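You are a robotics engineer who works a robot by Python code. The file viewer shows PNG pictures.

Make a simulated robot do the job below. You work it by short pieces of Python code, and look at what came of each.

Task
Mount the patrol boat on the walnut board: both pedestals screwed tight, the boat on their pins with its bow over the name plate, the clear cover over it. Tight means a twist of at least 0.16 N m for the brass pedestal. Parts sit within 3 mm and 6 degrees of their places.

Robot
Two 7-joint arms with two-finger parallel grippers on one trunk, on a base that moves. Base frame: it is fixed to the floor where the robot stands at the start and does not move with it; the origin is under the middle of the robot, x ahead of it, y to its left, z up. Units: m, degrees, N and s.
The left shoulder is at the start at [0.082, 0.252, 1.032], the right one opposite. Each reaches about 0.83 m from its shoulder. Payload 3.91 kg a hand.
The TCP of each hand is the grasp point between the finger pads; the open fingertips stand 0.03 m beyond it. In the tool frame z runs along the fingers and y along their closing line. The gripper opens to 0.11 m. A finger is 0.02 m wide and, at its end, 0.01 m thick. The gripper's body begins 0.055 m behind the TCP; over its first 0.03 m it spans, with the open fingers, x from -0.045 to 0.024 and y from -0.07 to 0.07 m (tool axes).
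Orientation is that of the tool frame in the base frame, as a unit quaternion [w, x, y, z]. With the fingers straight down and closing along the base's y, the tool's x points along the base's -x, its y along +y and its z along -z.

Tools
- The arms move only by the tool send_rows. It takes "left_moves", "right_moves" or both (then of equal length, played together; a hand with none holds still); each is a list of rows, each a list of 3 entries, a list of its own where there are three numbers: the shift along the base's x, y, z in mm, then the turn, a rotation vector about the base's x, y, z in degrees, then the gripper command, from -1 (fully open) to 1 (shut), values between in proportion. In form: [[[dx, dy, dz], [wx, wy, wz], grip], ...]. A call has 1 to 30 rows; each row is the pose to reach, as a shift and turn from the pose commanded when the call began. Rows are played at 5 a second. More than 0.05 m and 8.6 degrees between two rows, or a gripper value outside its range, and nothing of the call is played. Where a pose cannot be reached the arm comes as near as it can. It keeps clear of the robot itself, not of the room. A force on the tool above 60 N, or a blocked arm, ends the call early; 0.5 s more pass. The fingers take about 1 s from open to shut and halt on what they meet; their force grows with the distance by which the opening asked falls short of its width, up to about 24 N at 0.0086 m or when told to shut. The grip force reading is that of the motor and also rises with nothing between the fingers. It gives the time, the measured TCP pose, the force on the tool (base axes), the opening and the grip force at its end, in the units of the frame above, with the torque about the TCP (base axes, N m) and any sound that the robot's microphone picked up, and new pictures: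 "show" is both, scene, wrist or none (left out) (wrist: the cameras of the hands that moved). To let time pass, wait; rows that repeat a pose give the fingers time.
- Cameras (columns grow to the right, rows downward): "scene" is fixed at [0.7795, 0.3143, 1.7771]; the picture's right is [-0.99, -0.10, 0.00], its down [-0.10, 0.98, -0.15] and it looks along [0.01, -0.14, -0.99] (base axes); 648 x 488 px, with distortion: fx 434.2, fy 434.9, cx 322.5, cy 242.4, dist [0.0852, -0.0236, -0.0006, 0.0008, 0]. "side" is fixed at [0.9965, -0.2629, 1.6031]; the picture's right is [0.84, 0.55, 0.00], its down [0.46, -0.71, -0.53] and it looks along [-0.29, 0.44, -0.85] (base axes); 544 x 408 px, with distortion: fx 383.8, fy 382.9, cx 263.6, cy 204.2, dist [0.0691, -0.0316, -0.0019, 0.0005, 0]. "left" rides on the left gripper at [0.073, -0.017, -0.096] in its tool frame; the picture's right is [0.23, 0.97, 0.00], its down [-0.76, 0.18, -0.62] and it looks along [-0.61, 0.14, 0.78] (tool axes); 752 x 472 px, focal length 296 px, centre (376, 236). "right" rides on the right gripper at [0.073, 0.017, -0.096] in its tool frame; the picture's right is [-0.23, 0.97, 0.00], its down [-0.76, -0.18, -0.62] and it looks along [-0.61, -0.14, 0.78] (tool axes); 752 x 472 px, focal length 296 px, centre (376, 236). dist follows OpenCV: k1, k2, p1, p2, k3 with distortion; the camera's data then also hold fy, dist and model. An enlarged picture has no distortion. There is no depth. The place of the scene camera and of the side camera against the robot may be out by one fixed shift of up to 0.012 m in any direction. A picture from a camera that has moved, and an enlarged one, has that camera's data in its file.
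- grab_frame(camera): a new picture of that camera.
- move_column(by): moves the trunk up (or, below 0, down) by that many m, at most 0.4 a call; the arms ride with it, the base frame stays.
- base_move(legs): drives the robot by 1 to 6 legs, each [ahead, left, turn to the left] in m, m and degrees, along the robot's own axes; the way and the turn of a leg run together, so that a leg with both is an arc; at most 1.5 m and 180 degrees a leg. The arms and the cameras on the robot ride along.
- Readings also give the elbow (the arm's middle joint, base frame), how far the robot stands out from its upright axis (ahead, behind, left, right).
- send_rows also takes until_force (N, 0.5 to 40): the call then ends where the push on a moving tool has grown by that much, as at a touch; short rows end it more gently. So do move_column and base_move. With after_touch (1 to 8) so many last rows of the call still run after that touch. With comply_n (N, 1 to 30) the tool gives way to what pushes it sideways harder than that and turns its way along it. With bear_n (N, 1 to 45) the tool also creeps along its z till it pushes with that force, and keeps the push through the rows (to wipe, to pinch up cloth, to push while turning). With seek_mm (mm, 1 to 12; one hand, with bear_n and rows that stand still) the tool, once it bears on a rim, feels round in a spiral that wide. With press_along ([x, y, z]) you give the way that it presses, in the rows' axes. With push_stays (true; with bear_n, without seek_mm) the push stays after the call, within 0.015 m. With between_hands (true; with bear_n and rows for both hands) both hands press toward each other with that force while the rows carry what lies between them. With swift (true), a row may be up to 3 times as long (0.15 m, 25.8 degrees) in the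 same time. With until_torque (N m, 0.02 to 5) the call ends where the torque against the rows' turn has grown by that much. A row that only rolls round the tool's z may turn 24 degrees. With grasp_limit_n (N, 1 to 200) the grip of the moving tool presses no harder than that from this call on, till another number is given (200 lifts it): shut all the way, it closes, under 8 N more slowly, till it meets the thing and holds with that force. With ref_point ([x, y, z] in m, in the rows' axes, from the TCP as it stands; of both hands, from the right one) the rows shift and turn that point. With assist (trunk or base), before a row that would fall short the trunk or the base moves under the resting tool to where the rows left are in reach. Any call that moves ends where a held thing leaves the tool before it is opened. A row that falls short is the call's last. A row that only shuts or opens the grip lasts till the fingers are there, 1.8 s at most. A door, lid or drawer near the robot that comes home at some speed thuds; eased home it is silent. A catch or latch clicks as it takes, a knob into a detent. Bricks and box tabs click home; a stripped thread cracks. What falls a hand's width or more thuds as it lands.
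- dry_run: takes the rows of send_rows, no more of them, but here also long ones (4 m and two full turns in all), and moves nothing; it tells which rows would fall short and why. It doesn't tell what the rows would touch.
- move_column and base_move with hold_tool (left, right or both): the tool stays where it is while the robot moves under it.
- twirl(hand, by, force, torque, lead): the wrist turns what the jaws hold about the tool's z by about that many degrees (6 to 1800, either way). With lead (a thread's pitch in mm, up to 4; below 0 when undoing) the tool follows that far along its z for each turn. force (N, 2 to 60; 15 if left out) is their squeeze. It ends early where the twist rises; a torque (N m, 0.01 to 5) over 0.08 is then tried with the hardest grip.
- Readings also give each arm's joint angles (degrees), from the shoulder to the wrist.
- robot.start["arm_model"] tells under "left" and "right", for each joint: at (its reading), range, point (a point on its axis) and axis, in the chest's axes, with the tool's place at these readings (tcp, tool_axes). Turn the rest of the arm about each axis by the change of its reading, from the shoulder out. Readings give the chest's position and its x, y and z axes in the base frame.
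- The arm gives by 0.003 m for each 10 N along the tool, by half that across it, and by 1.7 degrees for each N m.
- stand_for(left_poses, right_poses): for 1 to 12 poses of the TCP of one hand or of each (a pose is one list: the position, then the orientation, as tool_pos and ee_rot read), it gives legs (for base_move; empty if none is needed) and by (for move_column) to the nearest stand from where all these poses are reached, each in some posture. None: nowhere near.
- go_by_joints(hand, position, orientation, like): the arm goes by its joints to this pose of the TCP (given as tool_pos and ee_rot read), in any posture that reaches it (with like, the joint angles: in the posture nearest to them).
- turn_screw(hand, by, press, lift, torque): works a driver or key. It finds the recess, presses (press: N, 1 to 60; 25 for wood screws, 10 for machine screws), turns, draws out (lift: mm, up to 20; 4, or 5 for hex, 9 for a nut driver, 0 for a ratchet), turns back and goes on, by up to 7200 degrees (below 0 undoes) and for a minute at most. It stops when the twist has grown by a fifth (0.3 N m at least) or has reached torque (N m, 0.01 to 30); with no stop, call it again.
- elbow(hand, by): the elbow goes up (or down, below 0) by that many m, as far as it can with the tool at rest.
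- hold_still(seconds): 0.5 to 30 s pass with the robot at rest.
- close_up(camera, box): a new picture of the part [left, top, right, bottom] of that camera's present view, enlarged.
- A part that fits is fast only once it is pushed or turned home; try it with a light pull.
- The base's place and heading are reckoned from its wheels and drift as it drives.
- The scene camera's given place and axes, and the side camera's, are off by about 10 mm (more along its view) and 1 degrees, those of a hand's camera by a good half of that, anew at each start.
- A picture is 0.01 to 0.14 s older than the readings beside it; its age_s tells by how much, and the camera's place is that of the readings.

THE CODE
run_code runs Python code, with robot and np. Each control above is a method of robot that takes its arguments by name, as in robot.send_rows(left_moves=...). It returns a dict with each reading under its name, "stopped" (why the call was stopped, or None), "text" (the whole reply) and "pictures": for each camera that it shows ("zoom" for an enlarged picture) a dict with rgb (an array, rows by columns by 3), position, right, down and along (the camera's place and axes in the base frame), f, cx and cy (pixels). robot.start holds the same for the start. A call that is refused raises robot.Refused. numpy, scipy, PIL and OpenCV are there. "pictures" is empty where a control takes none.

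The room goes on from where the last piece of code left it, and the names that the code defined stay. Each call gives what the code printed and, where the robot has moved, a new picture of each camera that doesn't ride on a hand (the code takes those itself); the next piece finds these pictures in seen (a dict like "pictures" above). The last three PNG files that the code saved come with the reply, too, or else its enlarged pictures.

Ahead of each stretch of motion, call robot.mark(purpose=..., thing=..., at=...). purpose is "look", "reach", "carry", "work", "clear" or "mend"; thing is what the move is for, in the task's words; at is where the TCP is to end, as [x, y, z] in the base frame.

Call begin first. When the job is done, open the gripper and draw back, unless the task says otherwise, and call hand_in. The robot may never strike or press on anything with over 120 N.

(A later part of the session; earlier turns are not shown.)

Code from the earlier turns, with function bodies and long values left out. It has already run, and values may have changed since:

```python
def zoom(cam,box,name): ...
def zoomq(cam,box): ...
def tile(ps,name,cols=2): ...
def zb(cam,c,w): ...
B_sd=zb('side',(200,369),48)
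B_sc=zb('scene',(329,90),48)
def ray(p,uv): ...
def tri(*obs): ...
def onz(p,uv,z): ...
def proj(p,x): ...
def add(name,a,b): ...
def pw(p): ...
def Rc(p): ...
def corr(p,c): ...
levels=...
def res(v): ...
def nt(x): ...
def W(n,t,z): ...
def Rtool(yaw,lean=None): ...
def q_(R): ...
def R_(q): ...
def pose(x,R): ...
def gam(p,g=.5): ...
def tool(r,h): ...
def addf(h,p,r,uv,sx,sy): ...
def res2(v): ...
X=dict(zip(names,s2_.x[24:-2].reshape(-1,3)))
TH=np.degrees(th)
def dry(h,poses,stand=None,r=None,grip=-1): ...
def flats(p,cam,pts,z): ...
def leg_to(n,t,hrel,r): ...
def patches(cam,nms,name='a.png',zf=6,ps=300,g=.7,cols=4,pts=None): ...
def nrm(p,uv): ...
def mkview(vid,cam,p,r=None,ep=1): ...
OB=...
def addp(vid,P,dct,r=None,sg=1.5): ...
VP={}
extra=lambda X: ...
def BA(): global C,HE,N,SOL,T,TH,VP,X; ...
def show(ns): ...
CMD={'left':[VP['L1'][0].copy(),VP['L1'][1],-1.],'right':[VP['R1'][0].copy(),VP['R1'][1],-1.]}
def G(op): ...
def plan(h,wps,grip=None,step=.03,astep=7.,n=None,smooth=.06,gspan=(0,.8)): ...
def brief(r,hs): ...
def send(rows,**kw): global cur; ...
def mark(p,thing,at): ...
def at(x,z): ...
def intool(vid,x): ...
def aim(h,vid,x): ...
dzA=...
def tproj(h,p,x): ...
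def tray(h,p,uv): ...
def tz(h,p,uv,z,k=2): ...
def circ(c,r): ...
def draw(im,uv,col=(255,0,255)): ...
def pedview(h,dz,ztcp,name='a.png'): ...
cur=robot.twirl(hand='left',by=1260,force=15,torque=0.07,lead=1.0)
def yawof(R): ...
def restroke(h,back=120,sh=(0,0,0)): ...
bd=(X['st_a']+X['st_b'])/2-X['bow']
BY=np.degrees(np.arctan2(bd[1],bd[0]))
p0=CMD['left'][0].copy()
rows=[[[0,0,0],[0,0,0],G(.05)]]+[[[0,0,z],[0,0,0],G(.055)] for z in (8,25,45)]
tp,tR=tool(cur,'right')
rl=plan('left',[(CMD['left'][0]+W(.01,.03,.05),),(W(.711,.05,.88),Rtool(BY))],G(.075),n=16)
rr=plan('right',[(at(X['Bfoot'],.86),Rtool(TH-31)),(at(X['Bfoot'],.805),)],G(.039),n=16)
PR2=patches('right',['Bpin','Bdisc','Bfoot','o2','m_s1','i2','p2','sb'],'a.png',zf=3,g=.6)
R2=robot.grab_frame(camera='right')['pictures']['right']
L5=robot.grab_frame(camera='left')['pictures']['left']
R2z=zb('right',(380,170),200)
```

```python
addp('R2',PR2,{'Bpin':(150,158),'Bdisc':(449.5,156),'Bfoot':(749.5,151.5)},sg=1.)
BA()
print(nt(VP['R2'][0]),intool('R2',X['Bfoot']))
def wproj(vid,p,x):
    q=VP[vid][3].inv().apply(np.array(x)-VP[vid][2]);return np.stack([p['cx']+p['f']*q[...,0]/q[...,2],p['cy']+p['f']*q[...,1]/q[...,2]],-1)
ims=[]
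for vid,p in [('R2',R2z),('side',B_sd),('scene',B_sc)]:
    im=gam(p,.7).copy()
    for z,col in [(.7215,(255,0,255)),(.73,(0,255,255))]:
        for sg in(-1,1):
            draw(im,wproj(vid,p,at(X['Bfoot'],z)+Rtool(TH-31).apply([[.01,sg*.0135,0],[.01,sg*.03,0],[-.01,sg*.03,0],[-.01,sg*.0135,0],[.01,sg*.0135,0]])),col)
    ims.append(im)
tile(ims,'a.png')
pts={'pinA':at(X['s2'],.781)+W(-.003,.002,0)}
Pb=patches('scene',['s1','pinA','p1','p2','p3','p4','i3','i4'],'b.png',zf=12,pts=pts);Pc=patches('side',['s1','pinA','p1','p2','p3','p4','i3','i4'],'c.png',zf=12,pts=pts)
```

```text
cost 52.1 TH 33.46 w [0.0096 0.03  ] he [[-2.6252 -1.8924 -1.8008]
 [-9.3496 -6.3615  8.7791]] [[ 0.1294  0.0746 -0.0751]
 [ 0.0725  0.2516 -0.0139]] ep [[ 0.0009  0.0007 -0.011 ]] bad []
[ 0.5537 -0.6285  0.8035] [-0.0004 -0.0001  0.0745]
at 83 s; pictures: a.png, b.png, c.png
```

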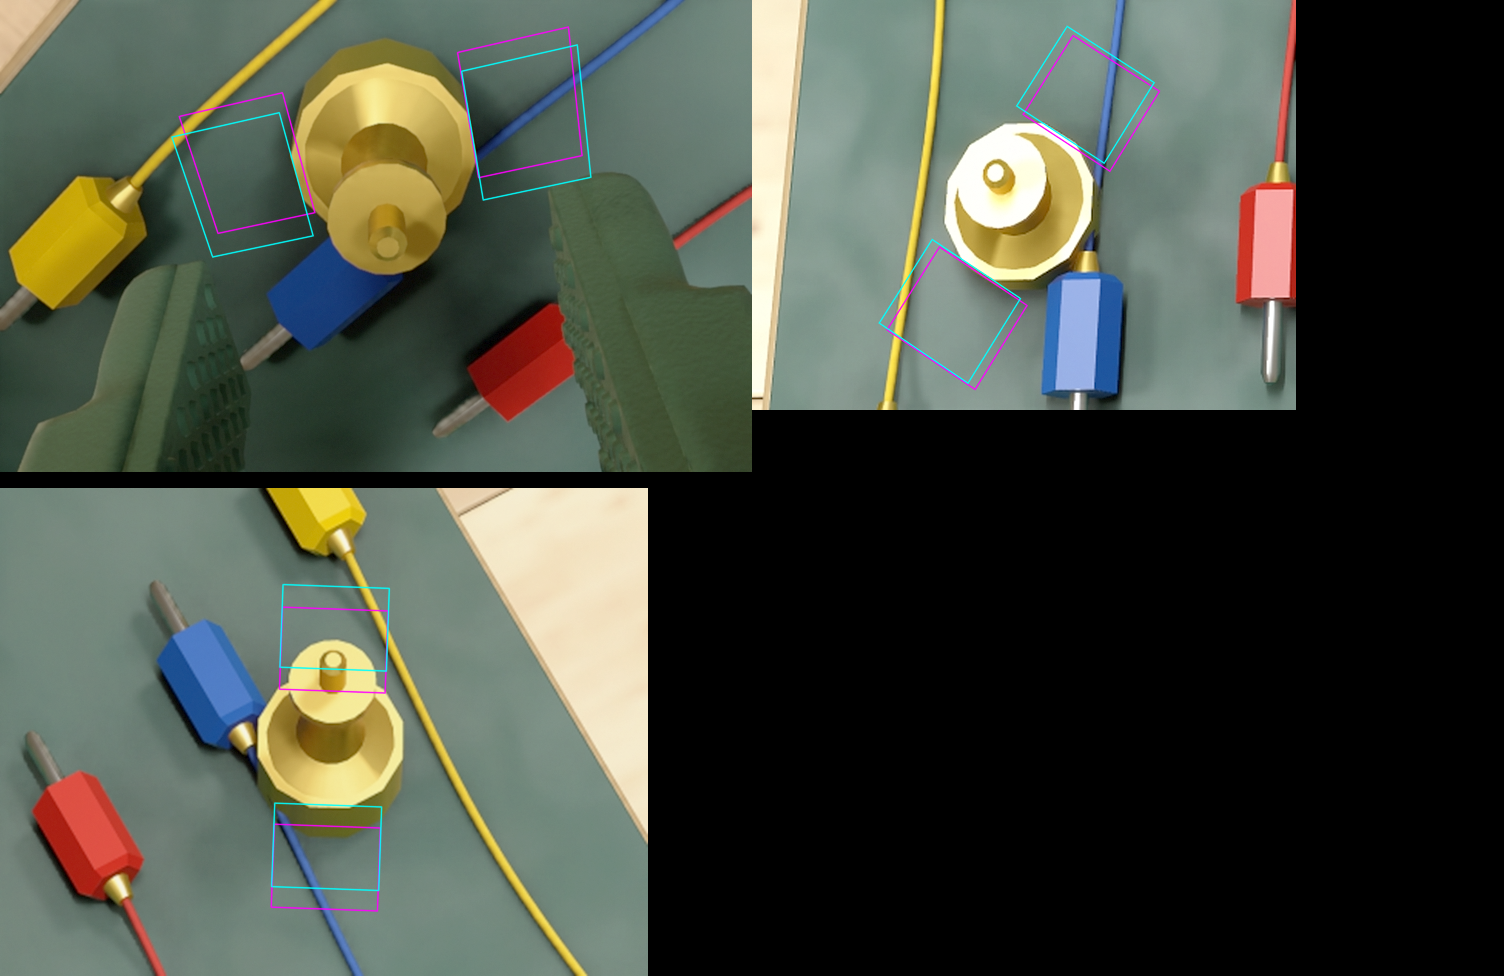

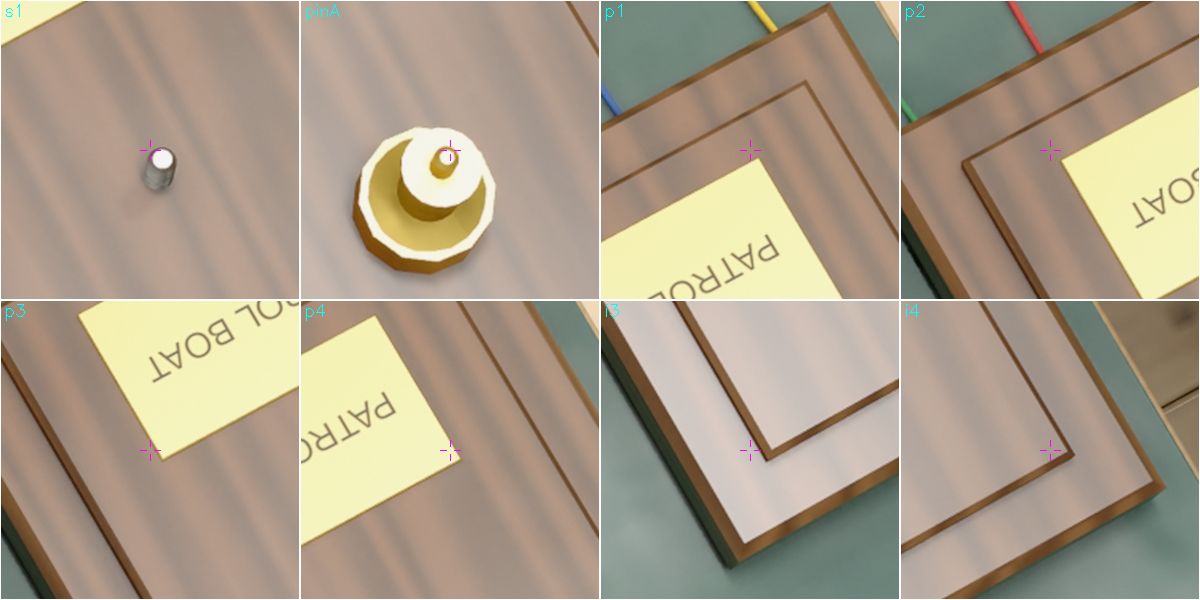

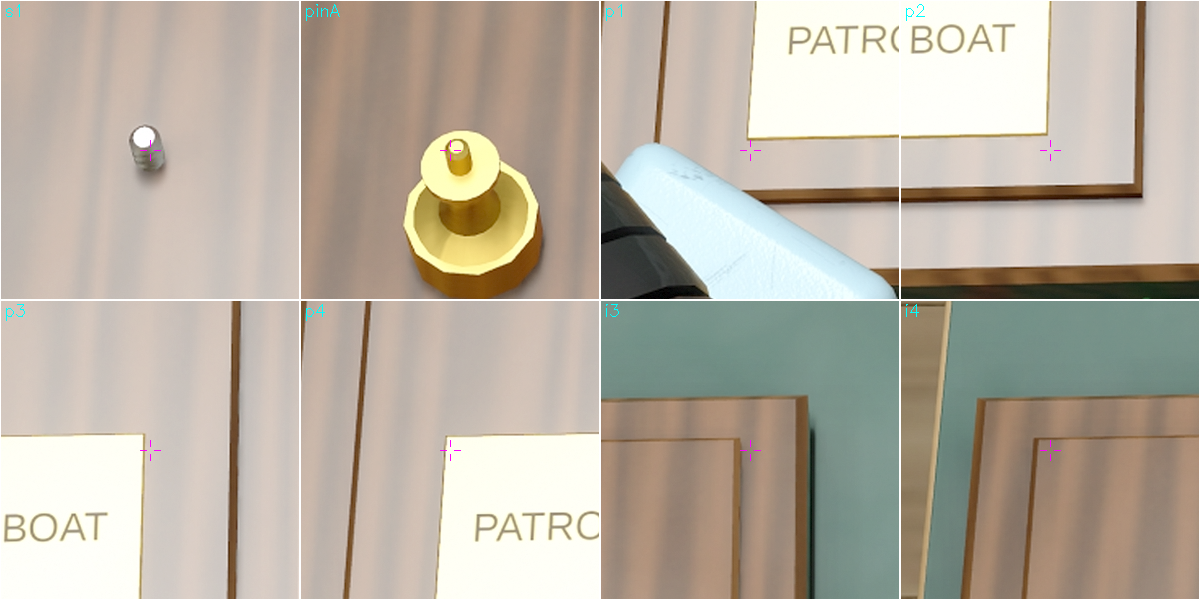

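```python
for n in ['s1','p1','p2','p3','p4']: X[n+'_']=X[n]+W(-.001,.003,0);levels.append([n,n+'_'])
X['pinA_']=pts['pinA']
addp('scene',Pb,{(k,k+'_'):v for k,v in {'s1':(162.5,159),'pinA':(446,157.5),'p1':(758.5,157),'p2':(1061,160),'p3':(162,460),'p4':(461,459.5)}.items()},sg=1.)
addp('side',Pc,{(k,k+'_'):v for k,v in {'s1':(144,137),'pinA':(457,147),'p1':(747.5,137.5),'p2':(1047,134),'p3':(144,434),'p4':(446.5,436)}.items()},sg=1.)
addp('R2',PR2,{('p2','p2_'):(758.5,442)},sg=1.)
BA();show(['s1_','pinA_','Bfoot']);print(nt(VP['R2'][0]),intool('R2',X['Bfoot']))
send({'right':plan('right',[(aim('right','R2',at(X['Bfoot'],.7515)),)],step=.02)})
PR3=patches('right',['Bpin','Bdisc','Bfoot','m_s1'],'a.png',zf=3,g=.6)
```

```text
cost 53.6 TH 33.46 w [0.0096 0.03  ] he [[-2.6316 -1.916  -1.7717]
 [-9.3444 -6.4023  8.7574]] [[ 0.1252  0.0824 -0.0724]
 [ 0.0766  0.267  -0.0225]] ep [[ 0.0009  0.0007 -0.0111]] bad [('Bfoot', 'R2', np.float64(3.2))]
s1_ [ 0.5842 -0.4483  0.7493]
pinA_ [ 0.5837 -0.3281  0.7805]
Bfoot [ 0.5539 -0.6289  0.7288]
[ 0.5535 -0.6283  0.804 ] [-0.0008 -0.0001  0.0752]
t 84.5 stopped None {"right joints allow a turn about the tool's z of": [100.0, -240.0]}
right nt [ 0.5548 -0.6295  0.7515] cmd [ 0.5543 -0.6292  0.7525] rot [ -0.1   0.1 -30.8] F [-0.   0.9 -0.2] M [ 0.006 -0.028 -0.03 ] op 0.0391 0.0 q [102.2, 47.1, -77.4, 105.3, 75.2, -90.5, 72.3]
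at 84 s; pictures: scene, side, a.png
```

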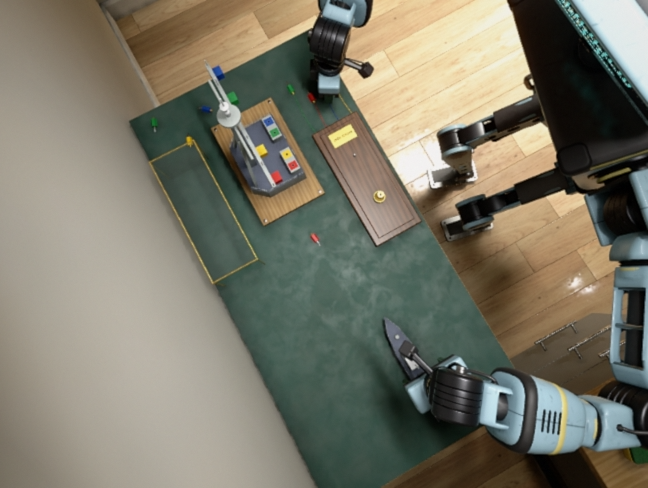

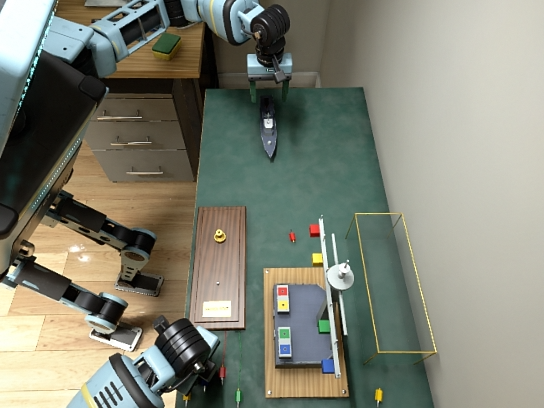

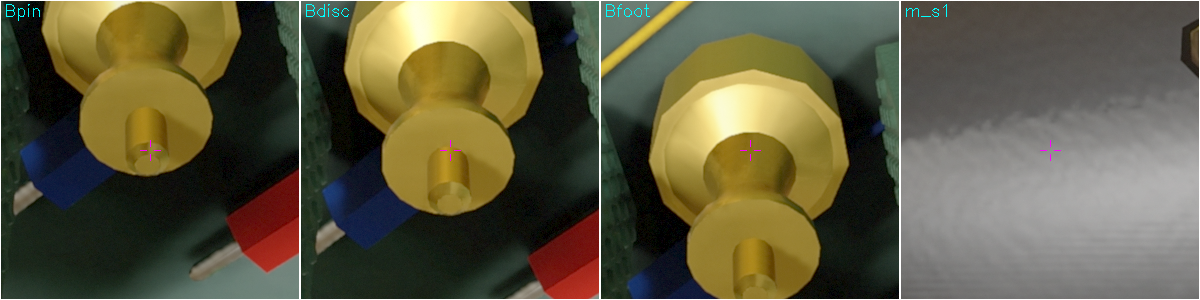

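```python
OB[:]=[o for o in OB if not(o[0]=='Bfoot' and o[1]=='R2')]
addp('R2',PR2,{'Bfoot':(749.5,155)},sg=1.)
addp('R3',PR3,{'Bpin':(148,166),'Bdisc':(448,162),'Bfoot':(749,161)},sg=1.5)
BA()
off=intool('R3',X['Bfoot']);print(nt(VP['R3'][0]),off,intool('R3',X['Bpin']))
if abs(off[0])<.002 and abs(off[1])<.002:
    sh=[float(v) for v in VP['R3'][1].apply([off[0],off[1],0])*1000]
    send({'right':[[sh,[0,0,0],G(.035)],[sh,[0,0,0],1]]})
    if .022<cur['right_opening']<.03:
        dzB=VP['R3'][0][2]-(X['Bfoot'][2]-.012);print('dz',dzB)
        eR=CMD['right'][0]-at(X['Bfoot'],VP['R3'][0][2])
        mark('carry','second brass pedestal',at(X['s1_'],.7428+dzB))
        p0=CMD['right'][0]
        send({'right':plan('right',[(p0+[0,0,.06],),(eR+at(X['s1_'],X['s1_'][2]+dzB+.034),Rtool(TH+29))],step=.025,astep=8)})
        PR4=patches('right',['s1_','pinA_','p3_','p4_','m_s3','mc','g2','sr'],'a.png',zf=4,g=.6)
        R4=robot.grab_frame(camera='right')['pictures']['right'];tile([gam(R4,.7)],'b.png',1)
        pv=pedview('right',dzB+.002,X['s1_'][2]+dzB+.034,'c.png')
```

```text
cost 51.4 TH 33.49 w [0.0096 0.03  ] he [[-2.6097 -1.9162 -1.7897]
 [-9.3438 -6.4385  8.7687]] [[ 0.1202  0.0821 -0.0879]
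 [ 0.0612  0.2803 -0.0409]] ep [[ 0.0011  0.0004 -0.0108]] bad []
[ 0.5541 -0.6294  0.7509] [ 0.0003 -0.0001  0.0217] [ 0.0003 -0.     -0.0083]
t 85.4 stopped None {"right joints allow a turn about the tool's z of": [100.0, -240.0]}
right nt [ 0.5543 -0.6297  0.7515] cmd [ 0.5536 -0.6294  0.7525] rot [ -0.1   0.1 -30.9] F [ 0.3 -0.2  0. ] M [-0.006 -0.008  0.01 ] op 0.0265 24.1 q [102.2, 47.1, -77.4, 105.4, 75.2, -90.5, 72.3]
dz 0.03374166067648432
t 88.2 stopped None {"right joints allow a turn about the tool's z of": [140.0, -200.0]}
right nt [ 0.5822 -0.4481  0.8173] cmd [ 0.584  -0.4487  0.8189] rot [ 0.1  0.1 28.9] F [-0.4  0.3 -1.2] M [ 0.022 -0.003  0.   ] op 0.0265 23.8 q [112.3, 21.4, -80.0, 101.0, 80.6, -97.6, 34.0]
at 88 s; pictures: scene, side, a.png, b.png, c.png
```

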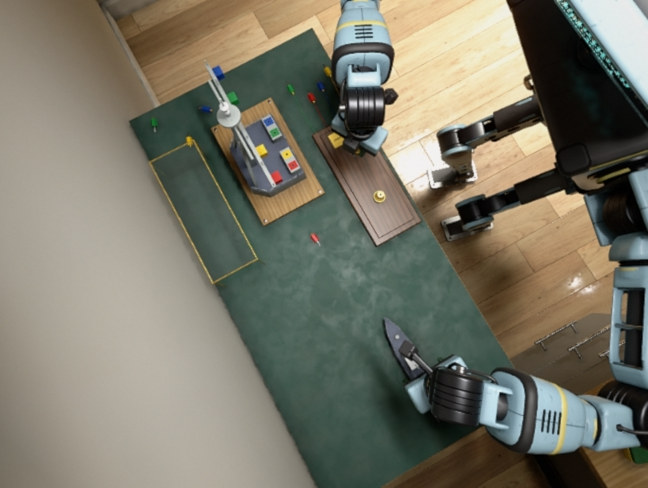

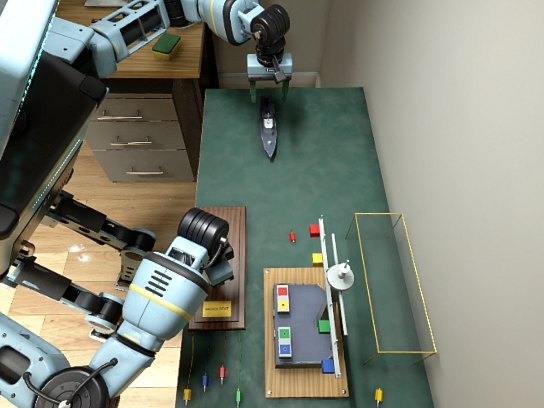

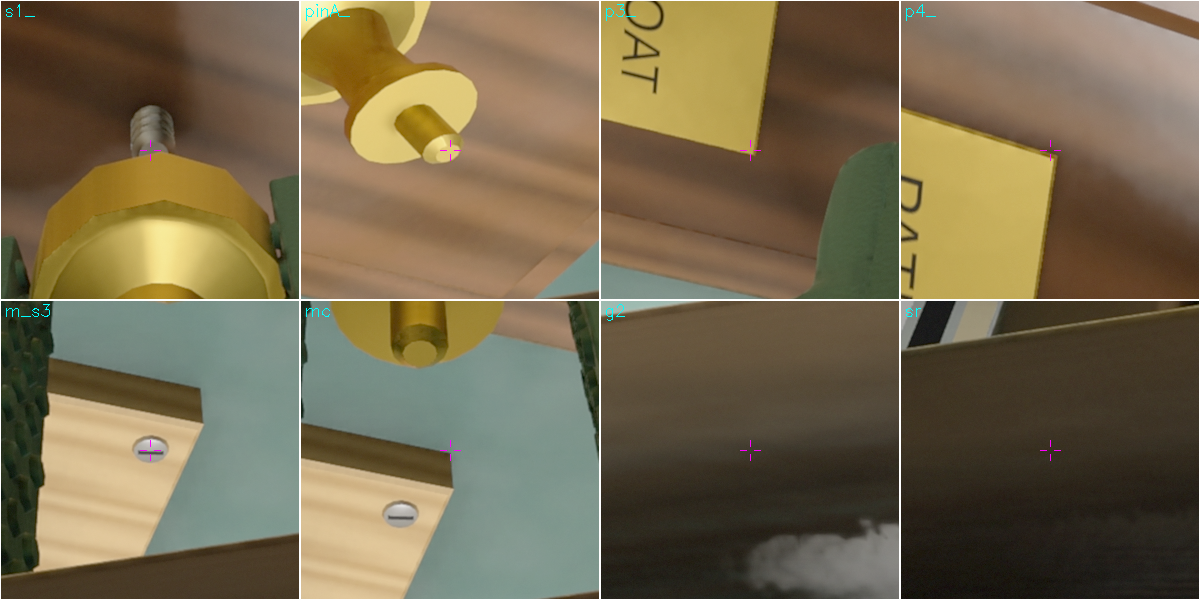

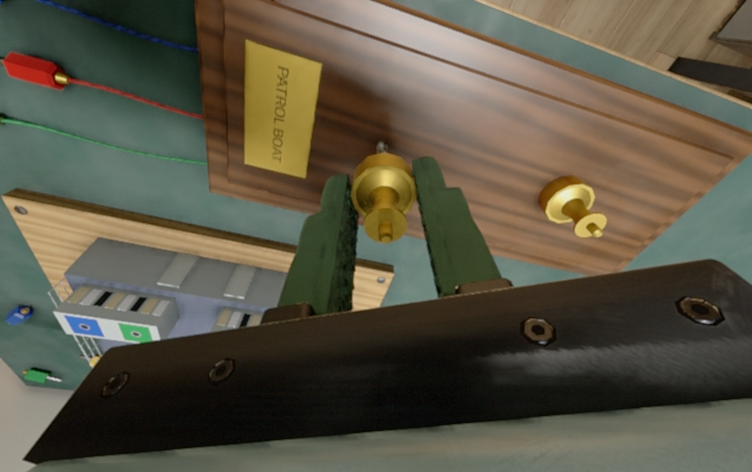

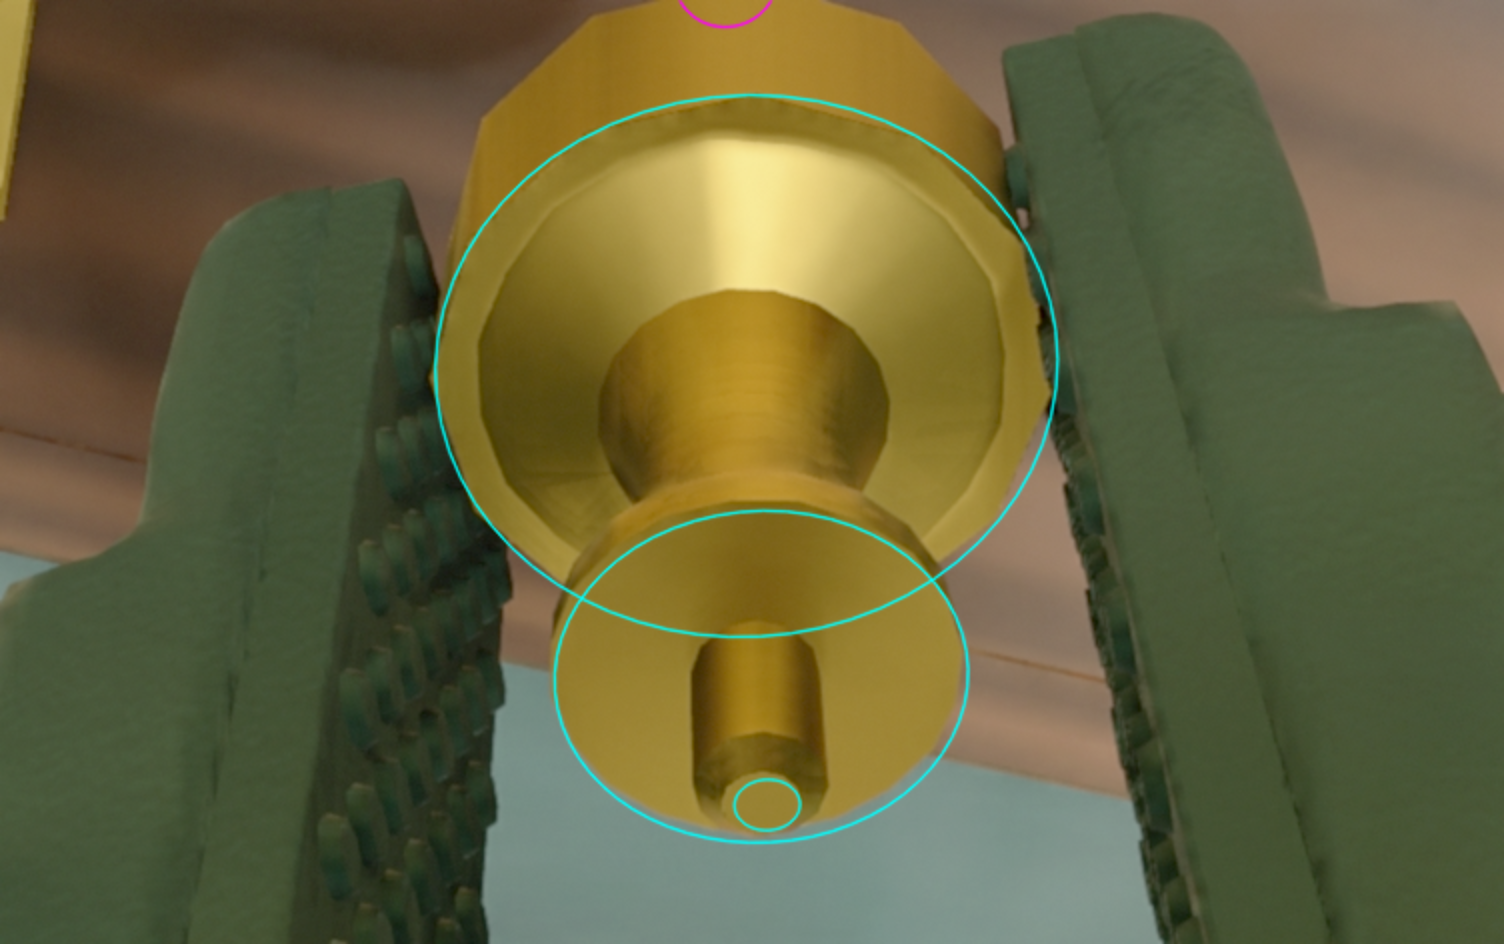

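```python
addp('R4',PR4,{'pinA_':(444,154),'p3_':(754,155),'p4_':(1056,158),'m_s3':(150,451),'mc':(451,454)},sg=1.2)
BA();print(nt(VP['R4'][0]),intool('R4',X['s1_']),nt(X['s1_']-VP['R4'][0]),(VP['R4'][1]*Rtool(TH+29).inv()).as_rotvec(degrees=True))
print(tz('right',PR4['s1_'][1],np.array([152,127])+PR4['s1_'][2],VP['R4'][0][2]-X['s1_'][2]+.0107))
rows=plan('right',[(aim('right','R4',at(X['s1_'],.795)),),(aim('right','R4',at(X['s1_'],.773)),)],step=.003,smooth=0)
send({'right':rows},until_force=3)
pv=pedview('right',dzB+.002,cur['right_tool_pos'][2])
```

```text
cost 53.7 TH 33.46 w [0.0096 0.03  ] he [[-2.6046 -1.9085 -1.7805]
 [-9.3854 -6.4777  8.7193]] [[ 0.1173  0.0784 -0.079 ]
 [ 0.0958  0.2962 -0.0395]] ep [[ 0.0011  0.0007 -0.0111]] bad []
[ 0.5836 -0.4488  0.8175] [-0.0008 -0.      0.068 ] [ 0.0006  0.0005 -0.068 ] [ 0.0167  0.1275 -0.0287]
[-0.0011  0.0001  0.0787]
t 91.7 stopped stopped in row 15 (right hand): the force on the tool changed by as much as was asked; the commanded pose now lies on the row's line, as far along as the tool got {"right joints allow a turn about the tool's z of": [140.0, -200.0], 'stopped in row 15 (right hand)': "the force on the tool changed by as much as was asked; the commanded pose now lies on the row's line, as far along as the tool got"}
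right nt [ 0.5836 -0.4477  0.7813] cmd [ 0.5836 -0.4477  0.7813] rot [ 0.   0.3 28.8] F [-0.9 -0.  -1.3] M [-0.031  0.008 -0.04 ] op 0.0265 24.2 q [108.8, 21.4, -81.8, 100.0, 76.8, -94.8, 33.1]
at 92 s; pictures: scene, side, a.png
```

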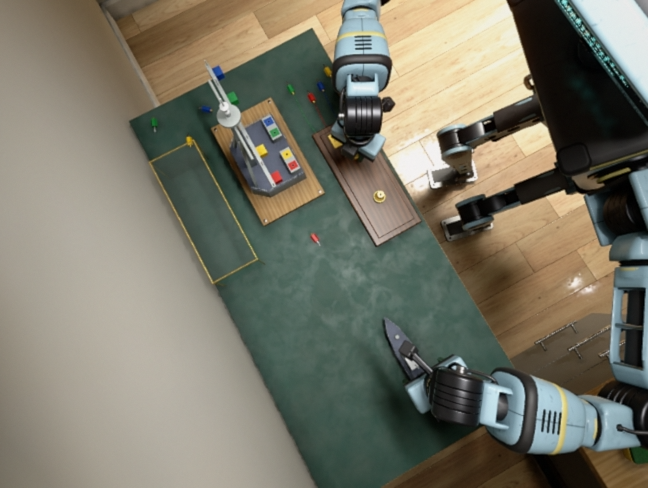

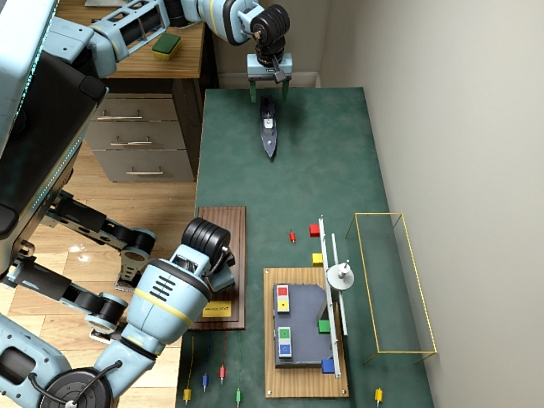

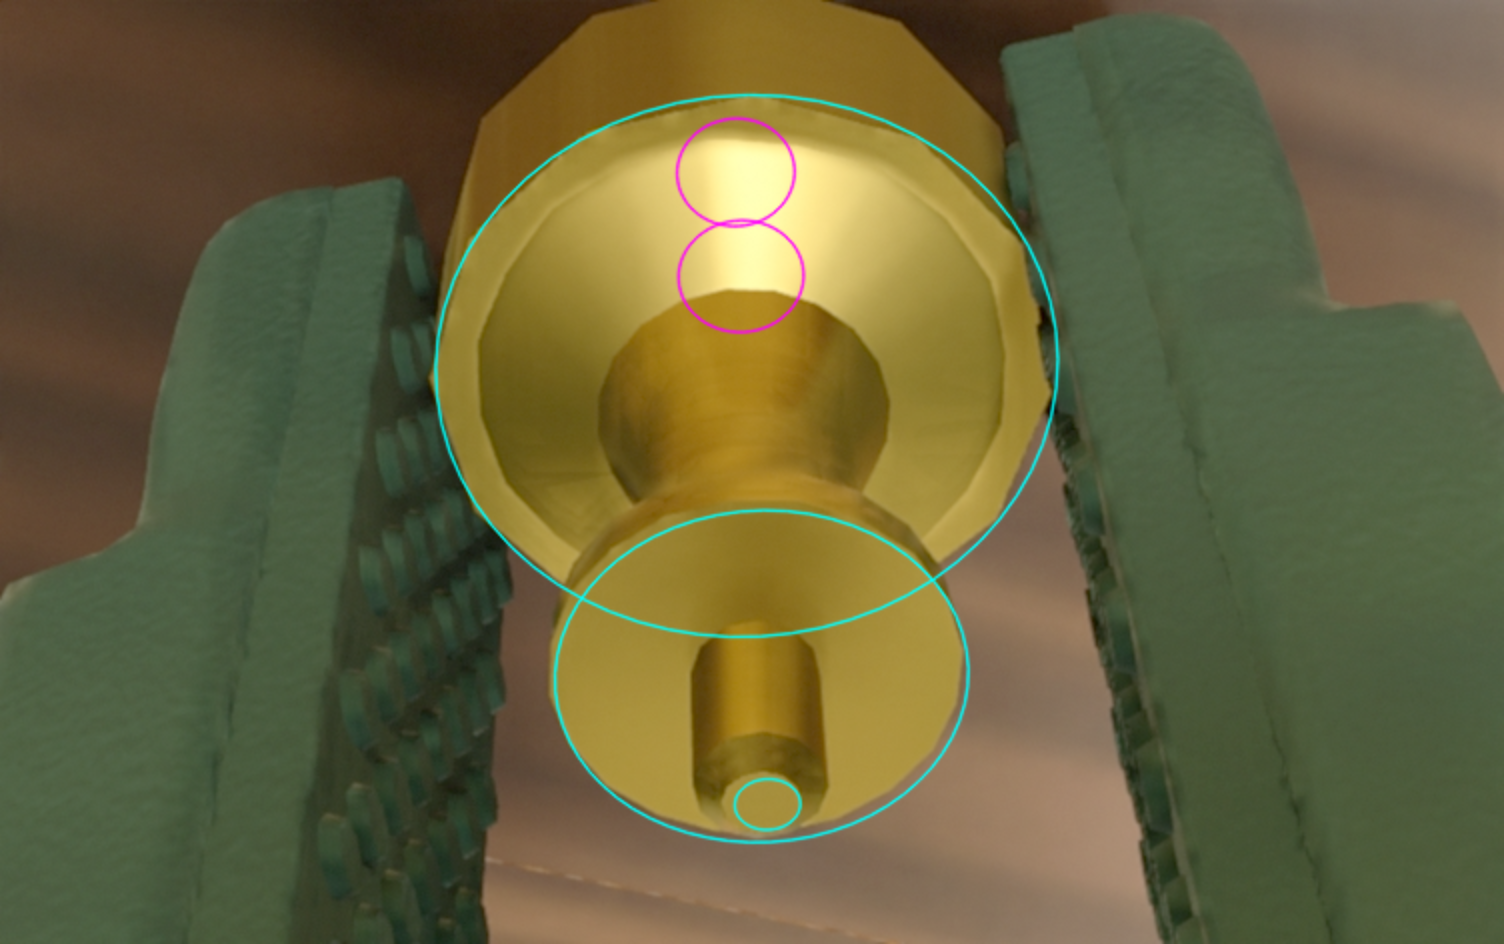

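```python
PR5=patches('right',['pinA_','p3_','p4_','p1_','p2_','m_s1','m_s3','mc'],'a.png',zf=4,g=.6)
```

```text
at 92 s; pictures: a.png
```

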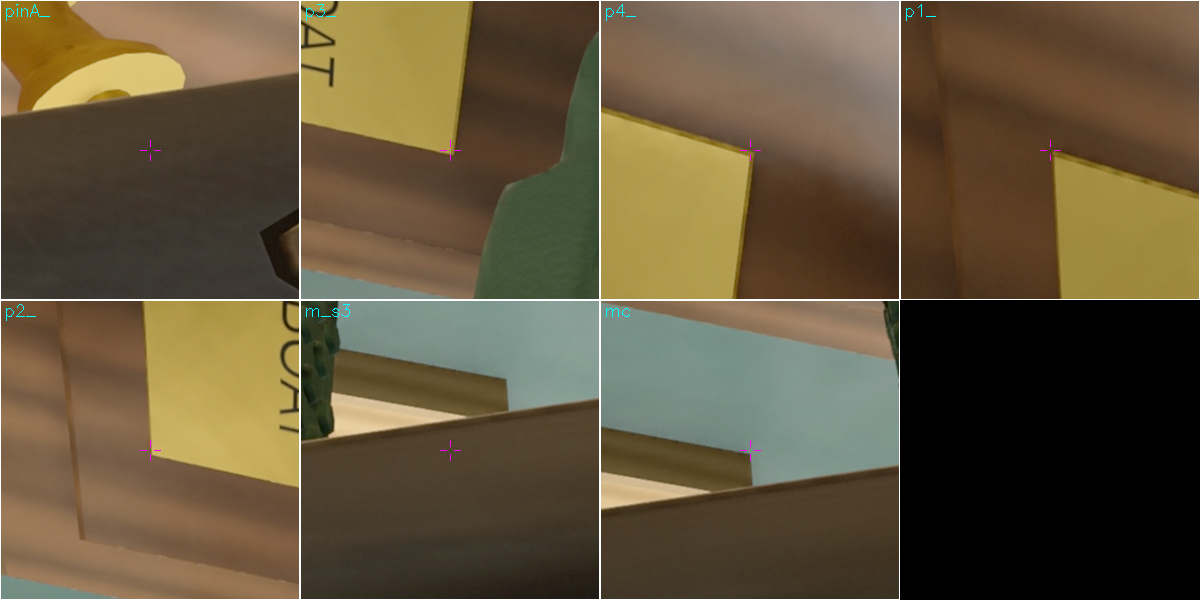

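```python
addp('R5',PR5,{'p3_':(452,155),'p4_':(751,156),'p1_':(1054,156),'p2_':(151,455),'mc':(751,455)},sg=1.2)
BA();dlt=nt(X['s1_']-VP['R5'][0]);print(nt(VP['R5'][0]),intool('R5',X['s1_']),dlt)
if np.hypot(*dlt[:2])<.002:
    sh=(X['s1_']-VP['R5'][0]+VP['R5'][1].apply([0,.0002,0]))*1000
    send({'right':[[[float(sh[0]),float(sh[1]),-z],[0,0,0],1] for z in (0.3,1.5,3,4.5,6,7.5)]},until_force=4)
```

```text
cost 54.3 TH 33.45 w [0.0096 0.03  ] he [[-2.612  -1.9038 -1.7812]
 [-9.3869 -6.4615  8.7106]] [[ 0.1207  0.0772 -0.0738]
 [ 0.1452  0.2826 -0.0433]] ep [[ 0.001   0.0007 -0.0112]] bad []
[ 0.5841 -0.4485  0.7818] [-0.0003  0.0001  0.0323] [ 0.0002  0.0004 -0.0323]
t 93.7 stopped stopped in row 6 (right hand): the force on the tool changed by as much as was asked; the commanded pose now lies on the row's line, as far along as the tool got {"right joints allow a turn about the tool's z of": [140.0, -200.0], 'stopped in row 6 (right hand)': "the force on the tool changed by as much as was asked; the commanded pose now lies on the row's line, as far along as the tool got"}
right nt [ 0.5845 -0.4478  0.7774] cmd [ 0.5845 -0.4478  0.7774] rot [ 0.   0.3 28.8] F [-0.4 -0.4 -0.5] M [-0.036 -0.    -0.02 ] op 0.0265 23.1 q [108.4, 21.3, -82.1, 99.7, 76.2, -94.4, 32.9]
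at 94 s; pictures: scene, side
```

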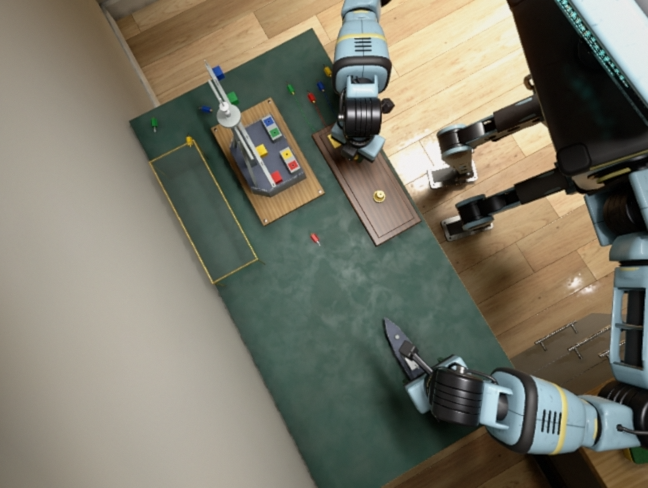

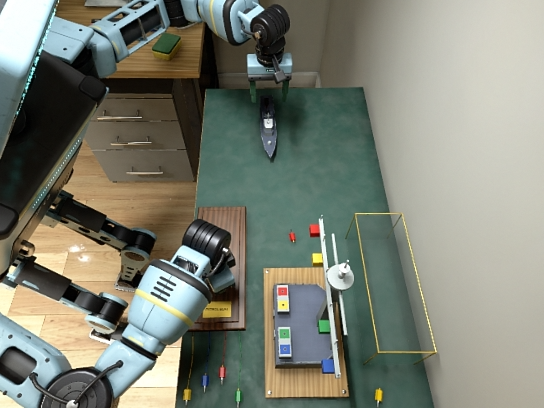

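```python
mark('work','second brass pedestal',at(X['s1_'],.773))
cur=robot.twirl(hand='right',by=1350,force=15,torque=0.07,lead=1.0)
brief(cur,['right'])
pv=pedview('right',dzB+.002,cur['right_tool_pos'][2])
Pb=patches('scene',['pinA_','i3','i4','p2_'],'b.png',zf=12)
```

```text
t 145.3 stopped None {'left_mean force': [0.02, -0.2, -0.18], 'right_mean force': [0.3, 0.09, -0.12], 'fingers rolled': 1350.0, 'strokes': 9}
right nt [ 0.583  -0.4506  0.7729] cmd [ 0.5845 -0.4478  0.7774] rot [  0.2   0.7 -62.2] F [ 0.4 -0.6  0.7] M [ 0.025 -0.017 -0.03 ] op 0.0418 0.2 q [86.5, 14.1, -55.3, 100.2, 55.2, -115.0, 113.7]
at 145 s; pictures: scene, side, a.png, b.png
```

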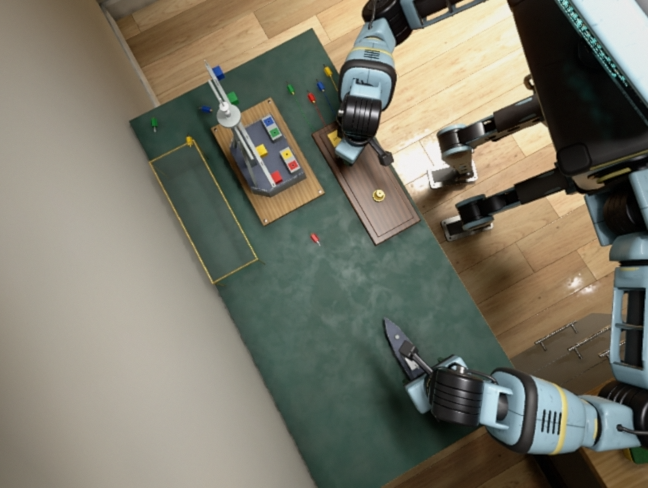

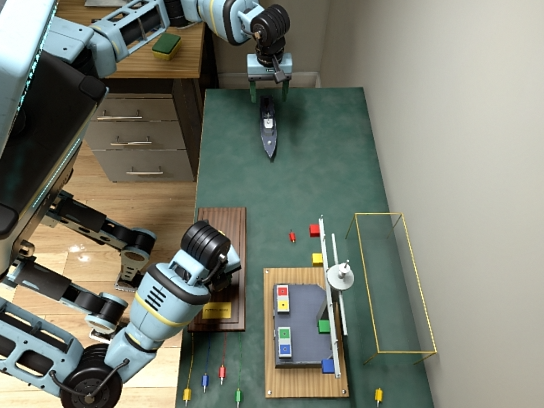

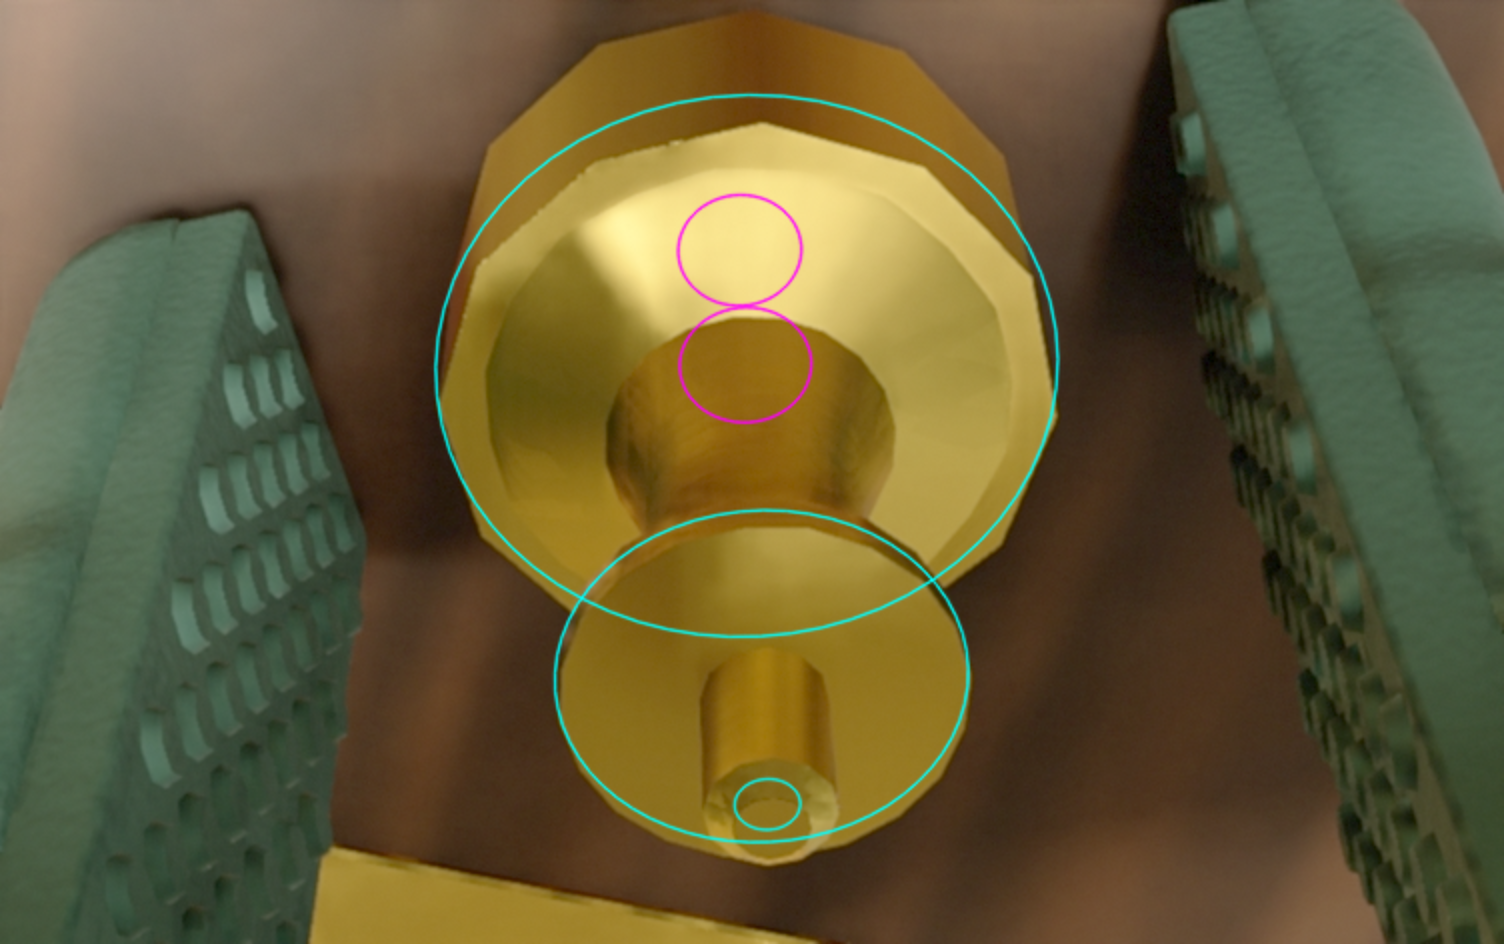

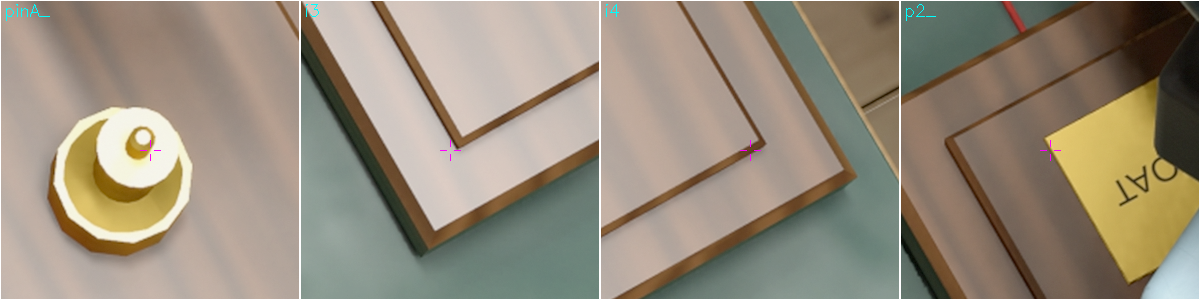

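```python
tp,tR=tool(cur,'right');CMD['right']=[tp,tR,G(.041)]
rows=plan('right',[(tp+tR.apply([-.0013,.0002,0]),Rtool(yawof(tR)+90))],astep=8,n=14)
rows.append([rows[-1][0],rows[-1][1],1])
send({'right':rows},grasp_limit_n=200)
send({'right':[[[0,0,-.012*(i+1)],[0,0,-4.5*(i+1)],1] for i in range(28)]},until_torque=.11)
if cur['stopped'] and 'torque' in cur['stopped']:
    send({'right':[[[0,0,0],[0,0,-2.*(i+1)],1] for i in range(4)]})
pv=pedview('right',dzB+.002,cur['right_tool_pos'][2])
Pb=patches('scene',['pinA_','i3','i4','p2_'],'b.png',zf=12)
```

```text
t 149.2 stopped None {"right joints allow a turn about the tool's z of": [140.0, -200.0]}
right nt [ 0.5833 -0.4516  0.7727] cmd [ 0.5838 -0.4517  0.7729] rot [ 0.1  0.1 28.1] F [0.1 0.7 0.3] M [-0.006  0.028  0.   ] op 0.0265 23.7 q [103.7, 21.2, -77.0, 99.8, 72.4, -98.2, 31.9]
t 153.0 stopped stopped in row 17 (right hand): the torque grew by the amount asked; the commanded pose is now the measured one {"right joints allow a turn about the tool's z of": [70.0, -270.0], 'stopped in row 17 (right hand)': 'the torque grew by the amount asked; the commanded pose is now the measured one'}
right nt [ 0.5828 -0.452   0.7725] cmd [ 0.5828 -0.452   0.7725] rot [  0.1  -0.1 -42.1] F [-0.4 -0.4  0.4] M [-0.02   0.025 -0.13 ] op 0.0265 24.3 q [101.0, 20.6, -73.7, 100.2, 69.8, -100.9, 101.6]
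t 154.1 stopped None {"right joints allow a turn about the tool's z of": [70.0, -280.0]}
right nt [ 0.5828 -0.452   0.7725] cmd [ 0.5828 -0.452   0.7725] rot [  0.1  -0.1 -49.1] F [1.  0.6 0.1] M [0.008 0.031 0.23 ] op 0.0265 23.9 q [100.3, 20.4, -72.8, 100.2, 69.1, -101.6, 108.3]
at 154 s; pictures: scene, side, a.png, b.png
```

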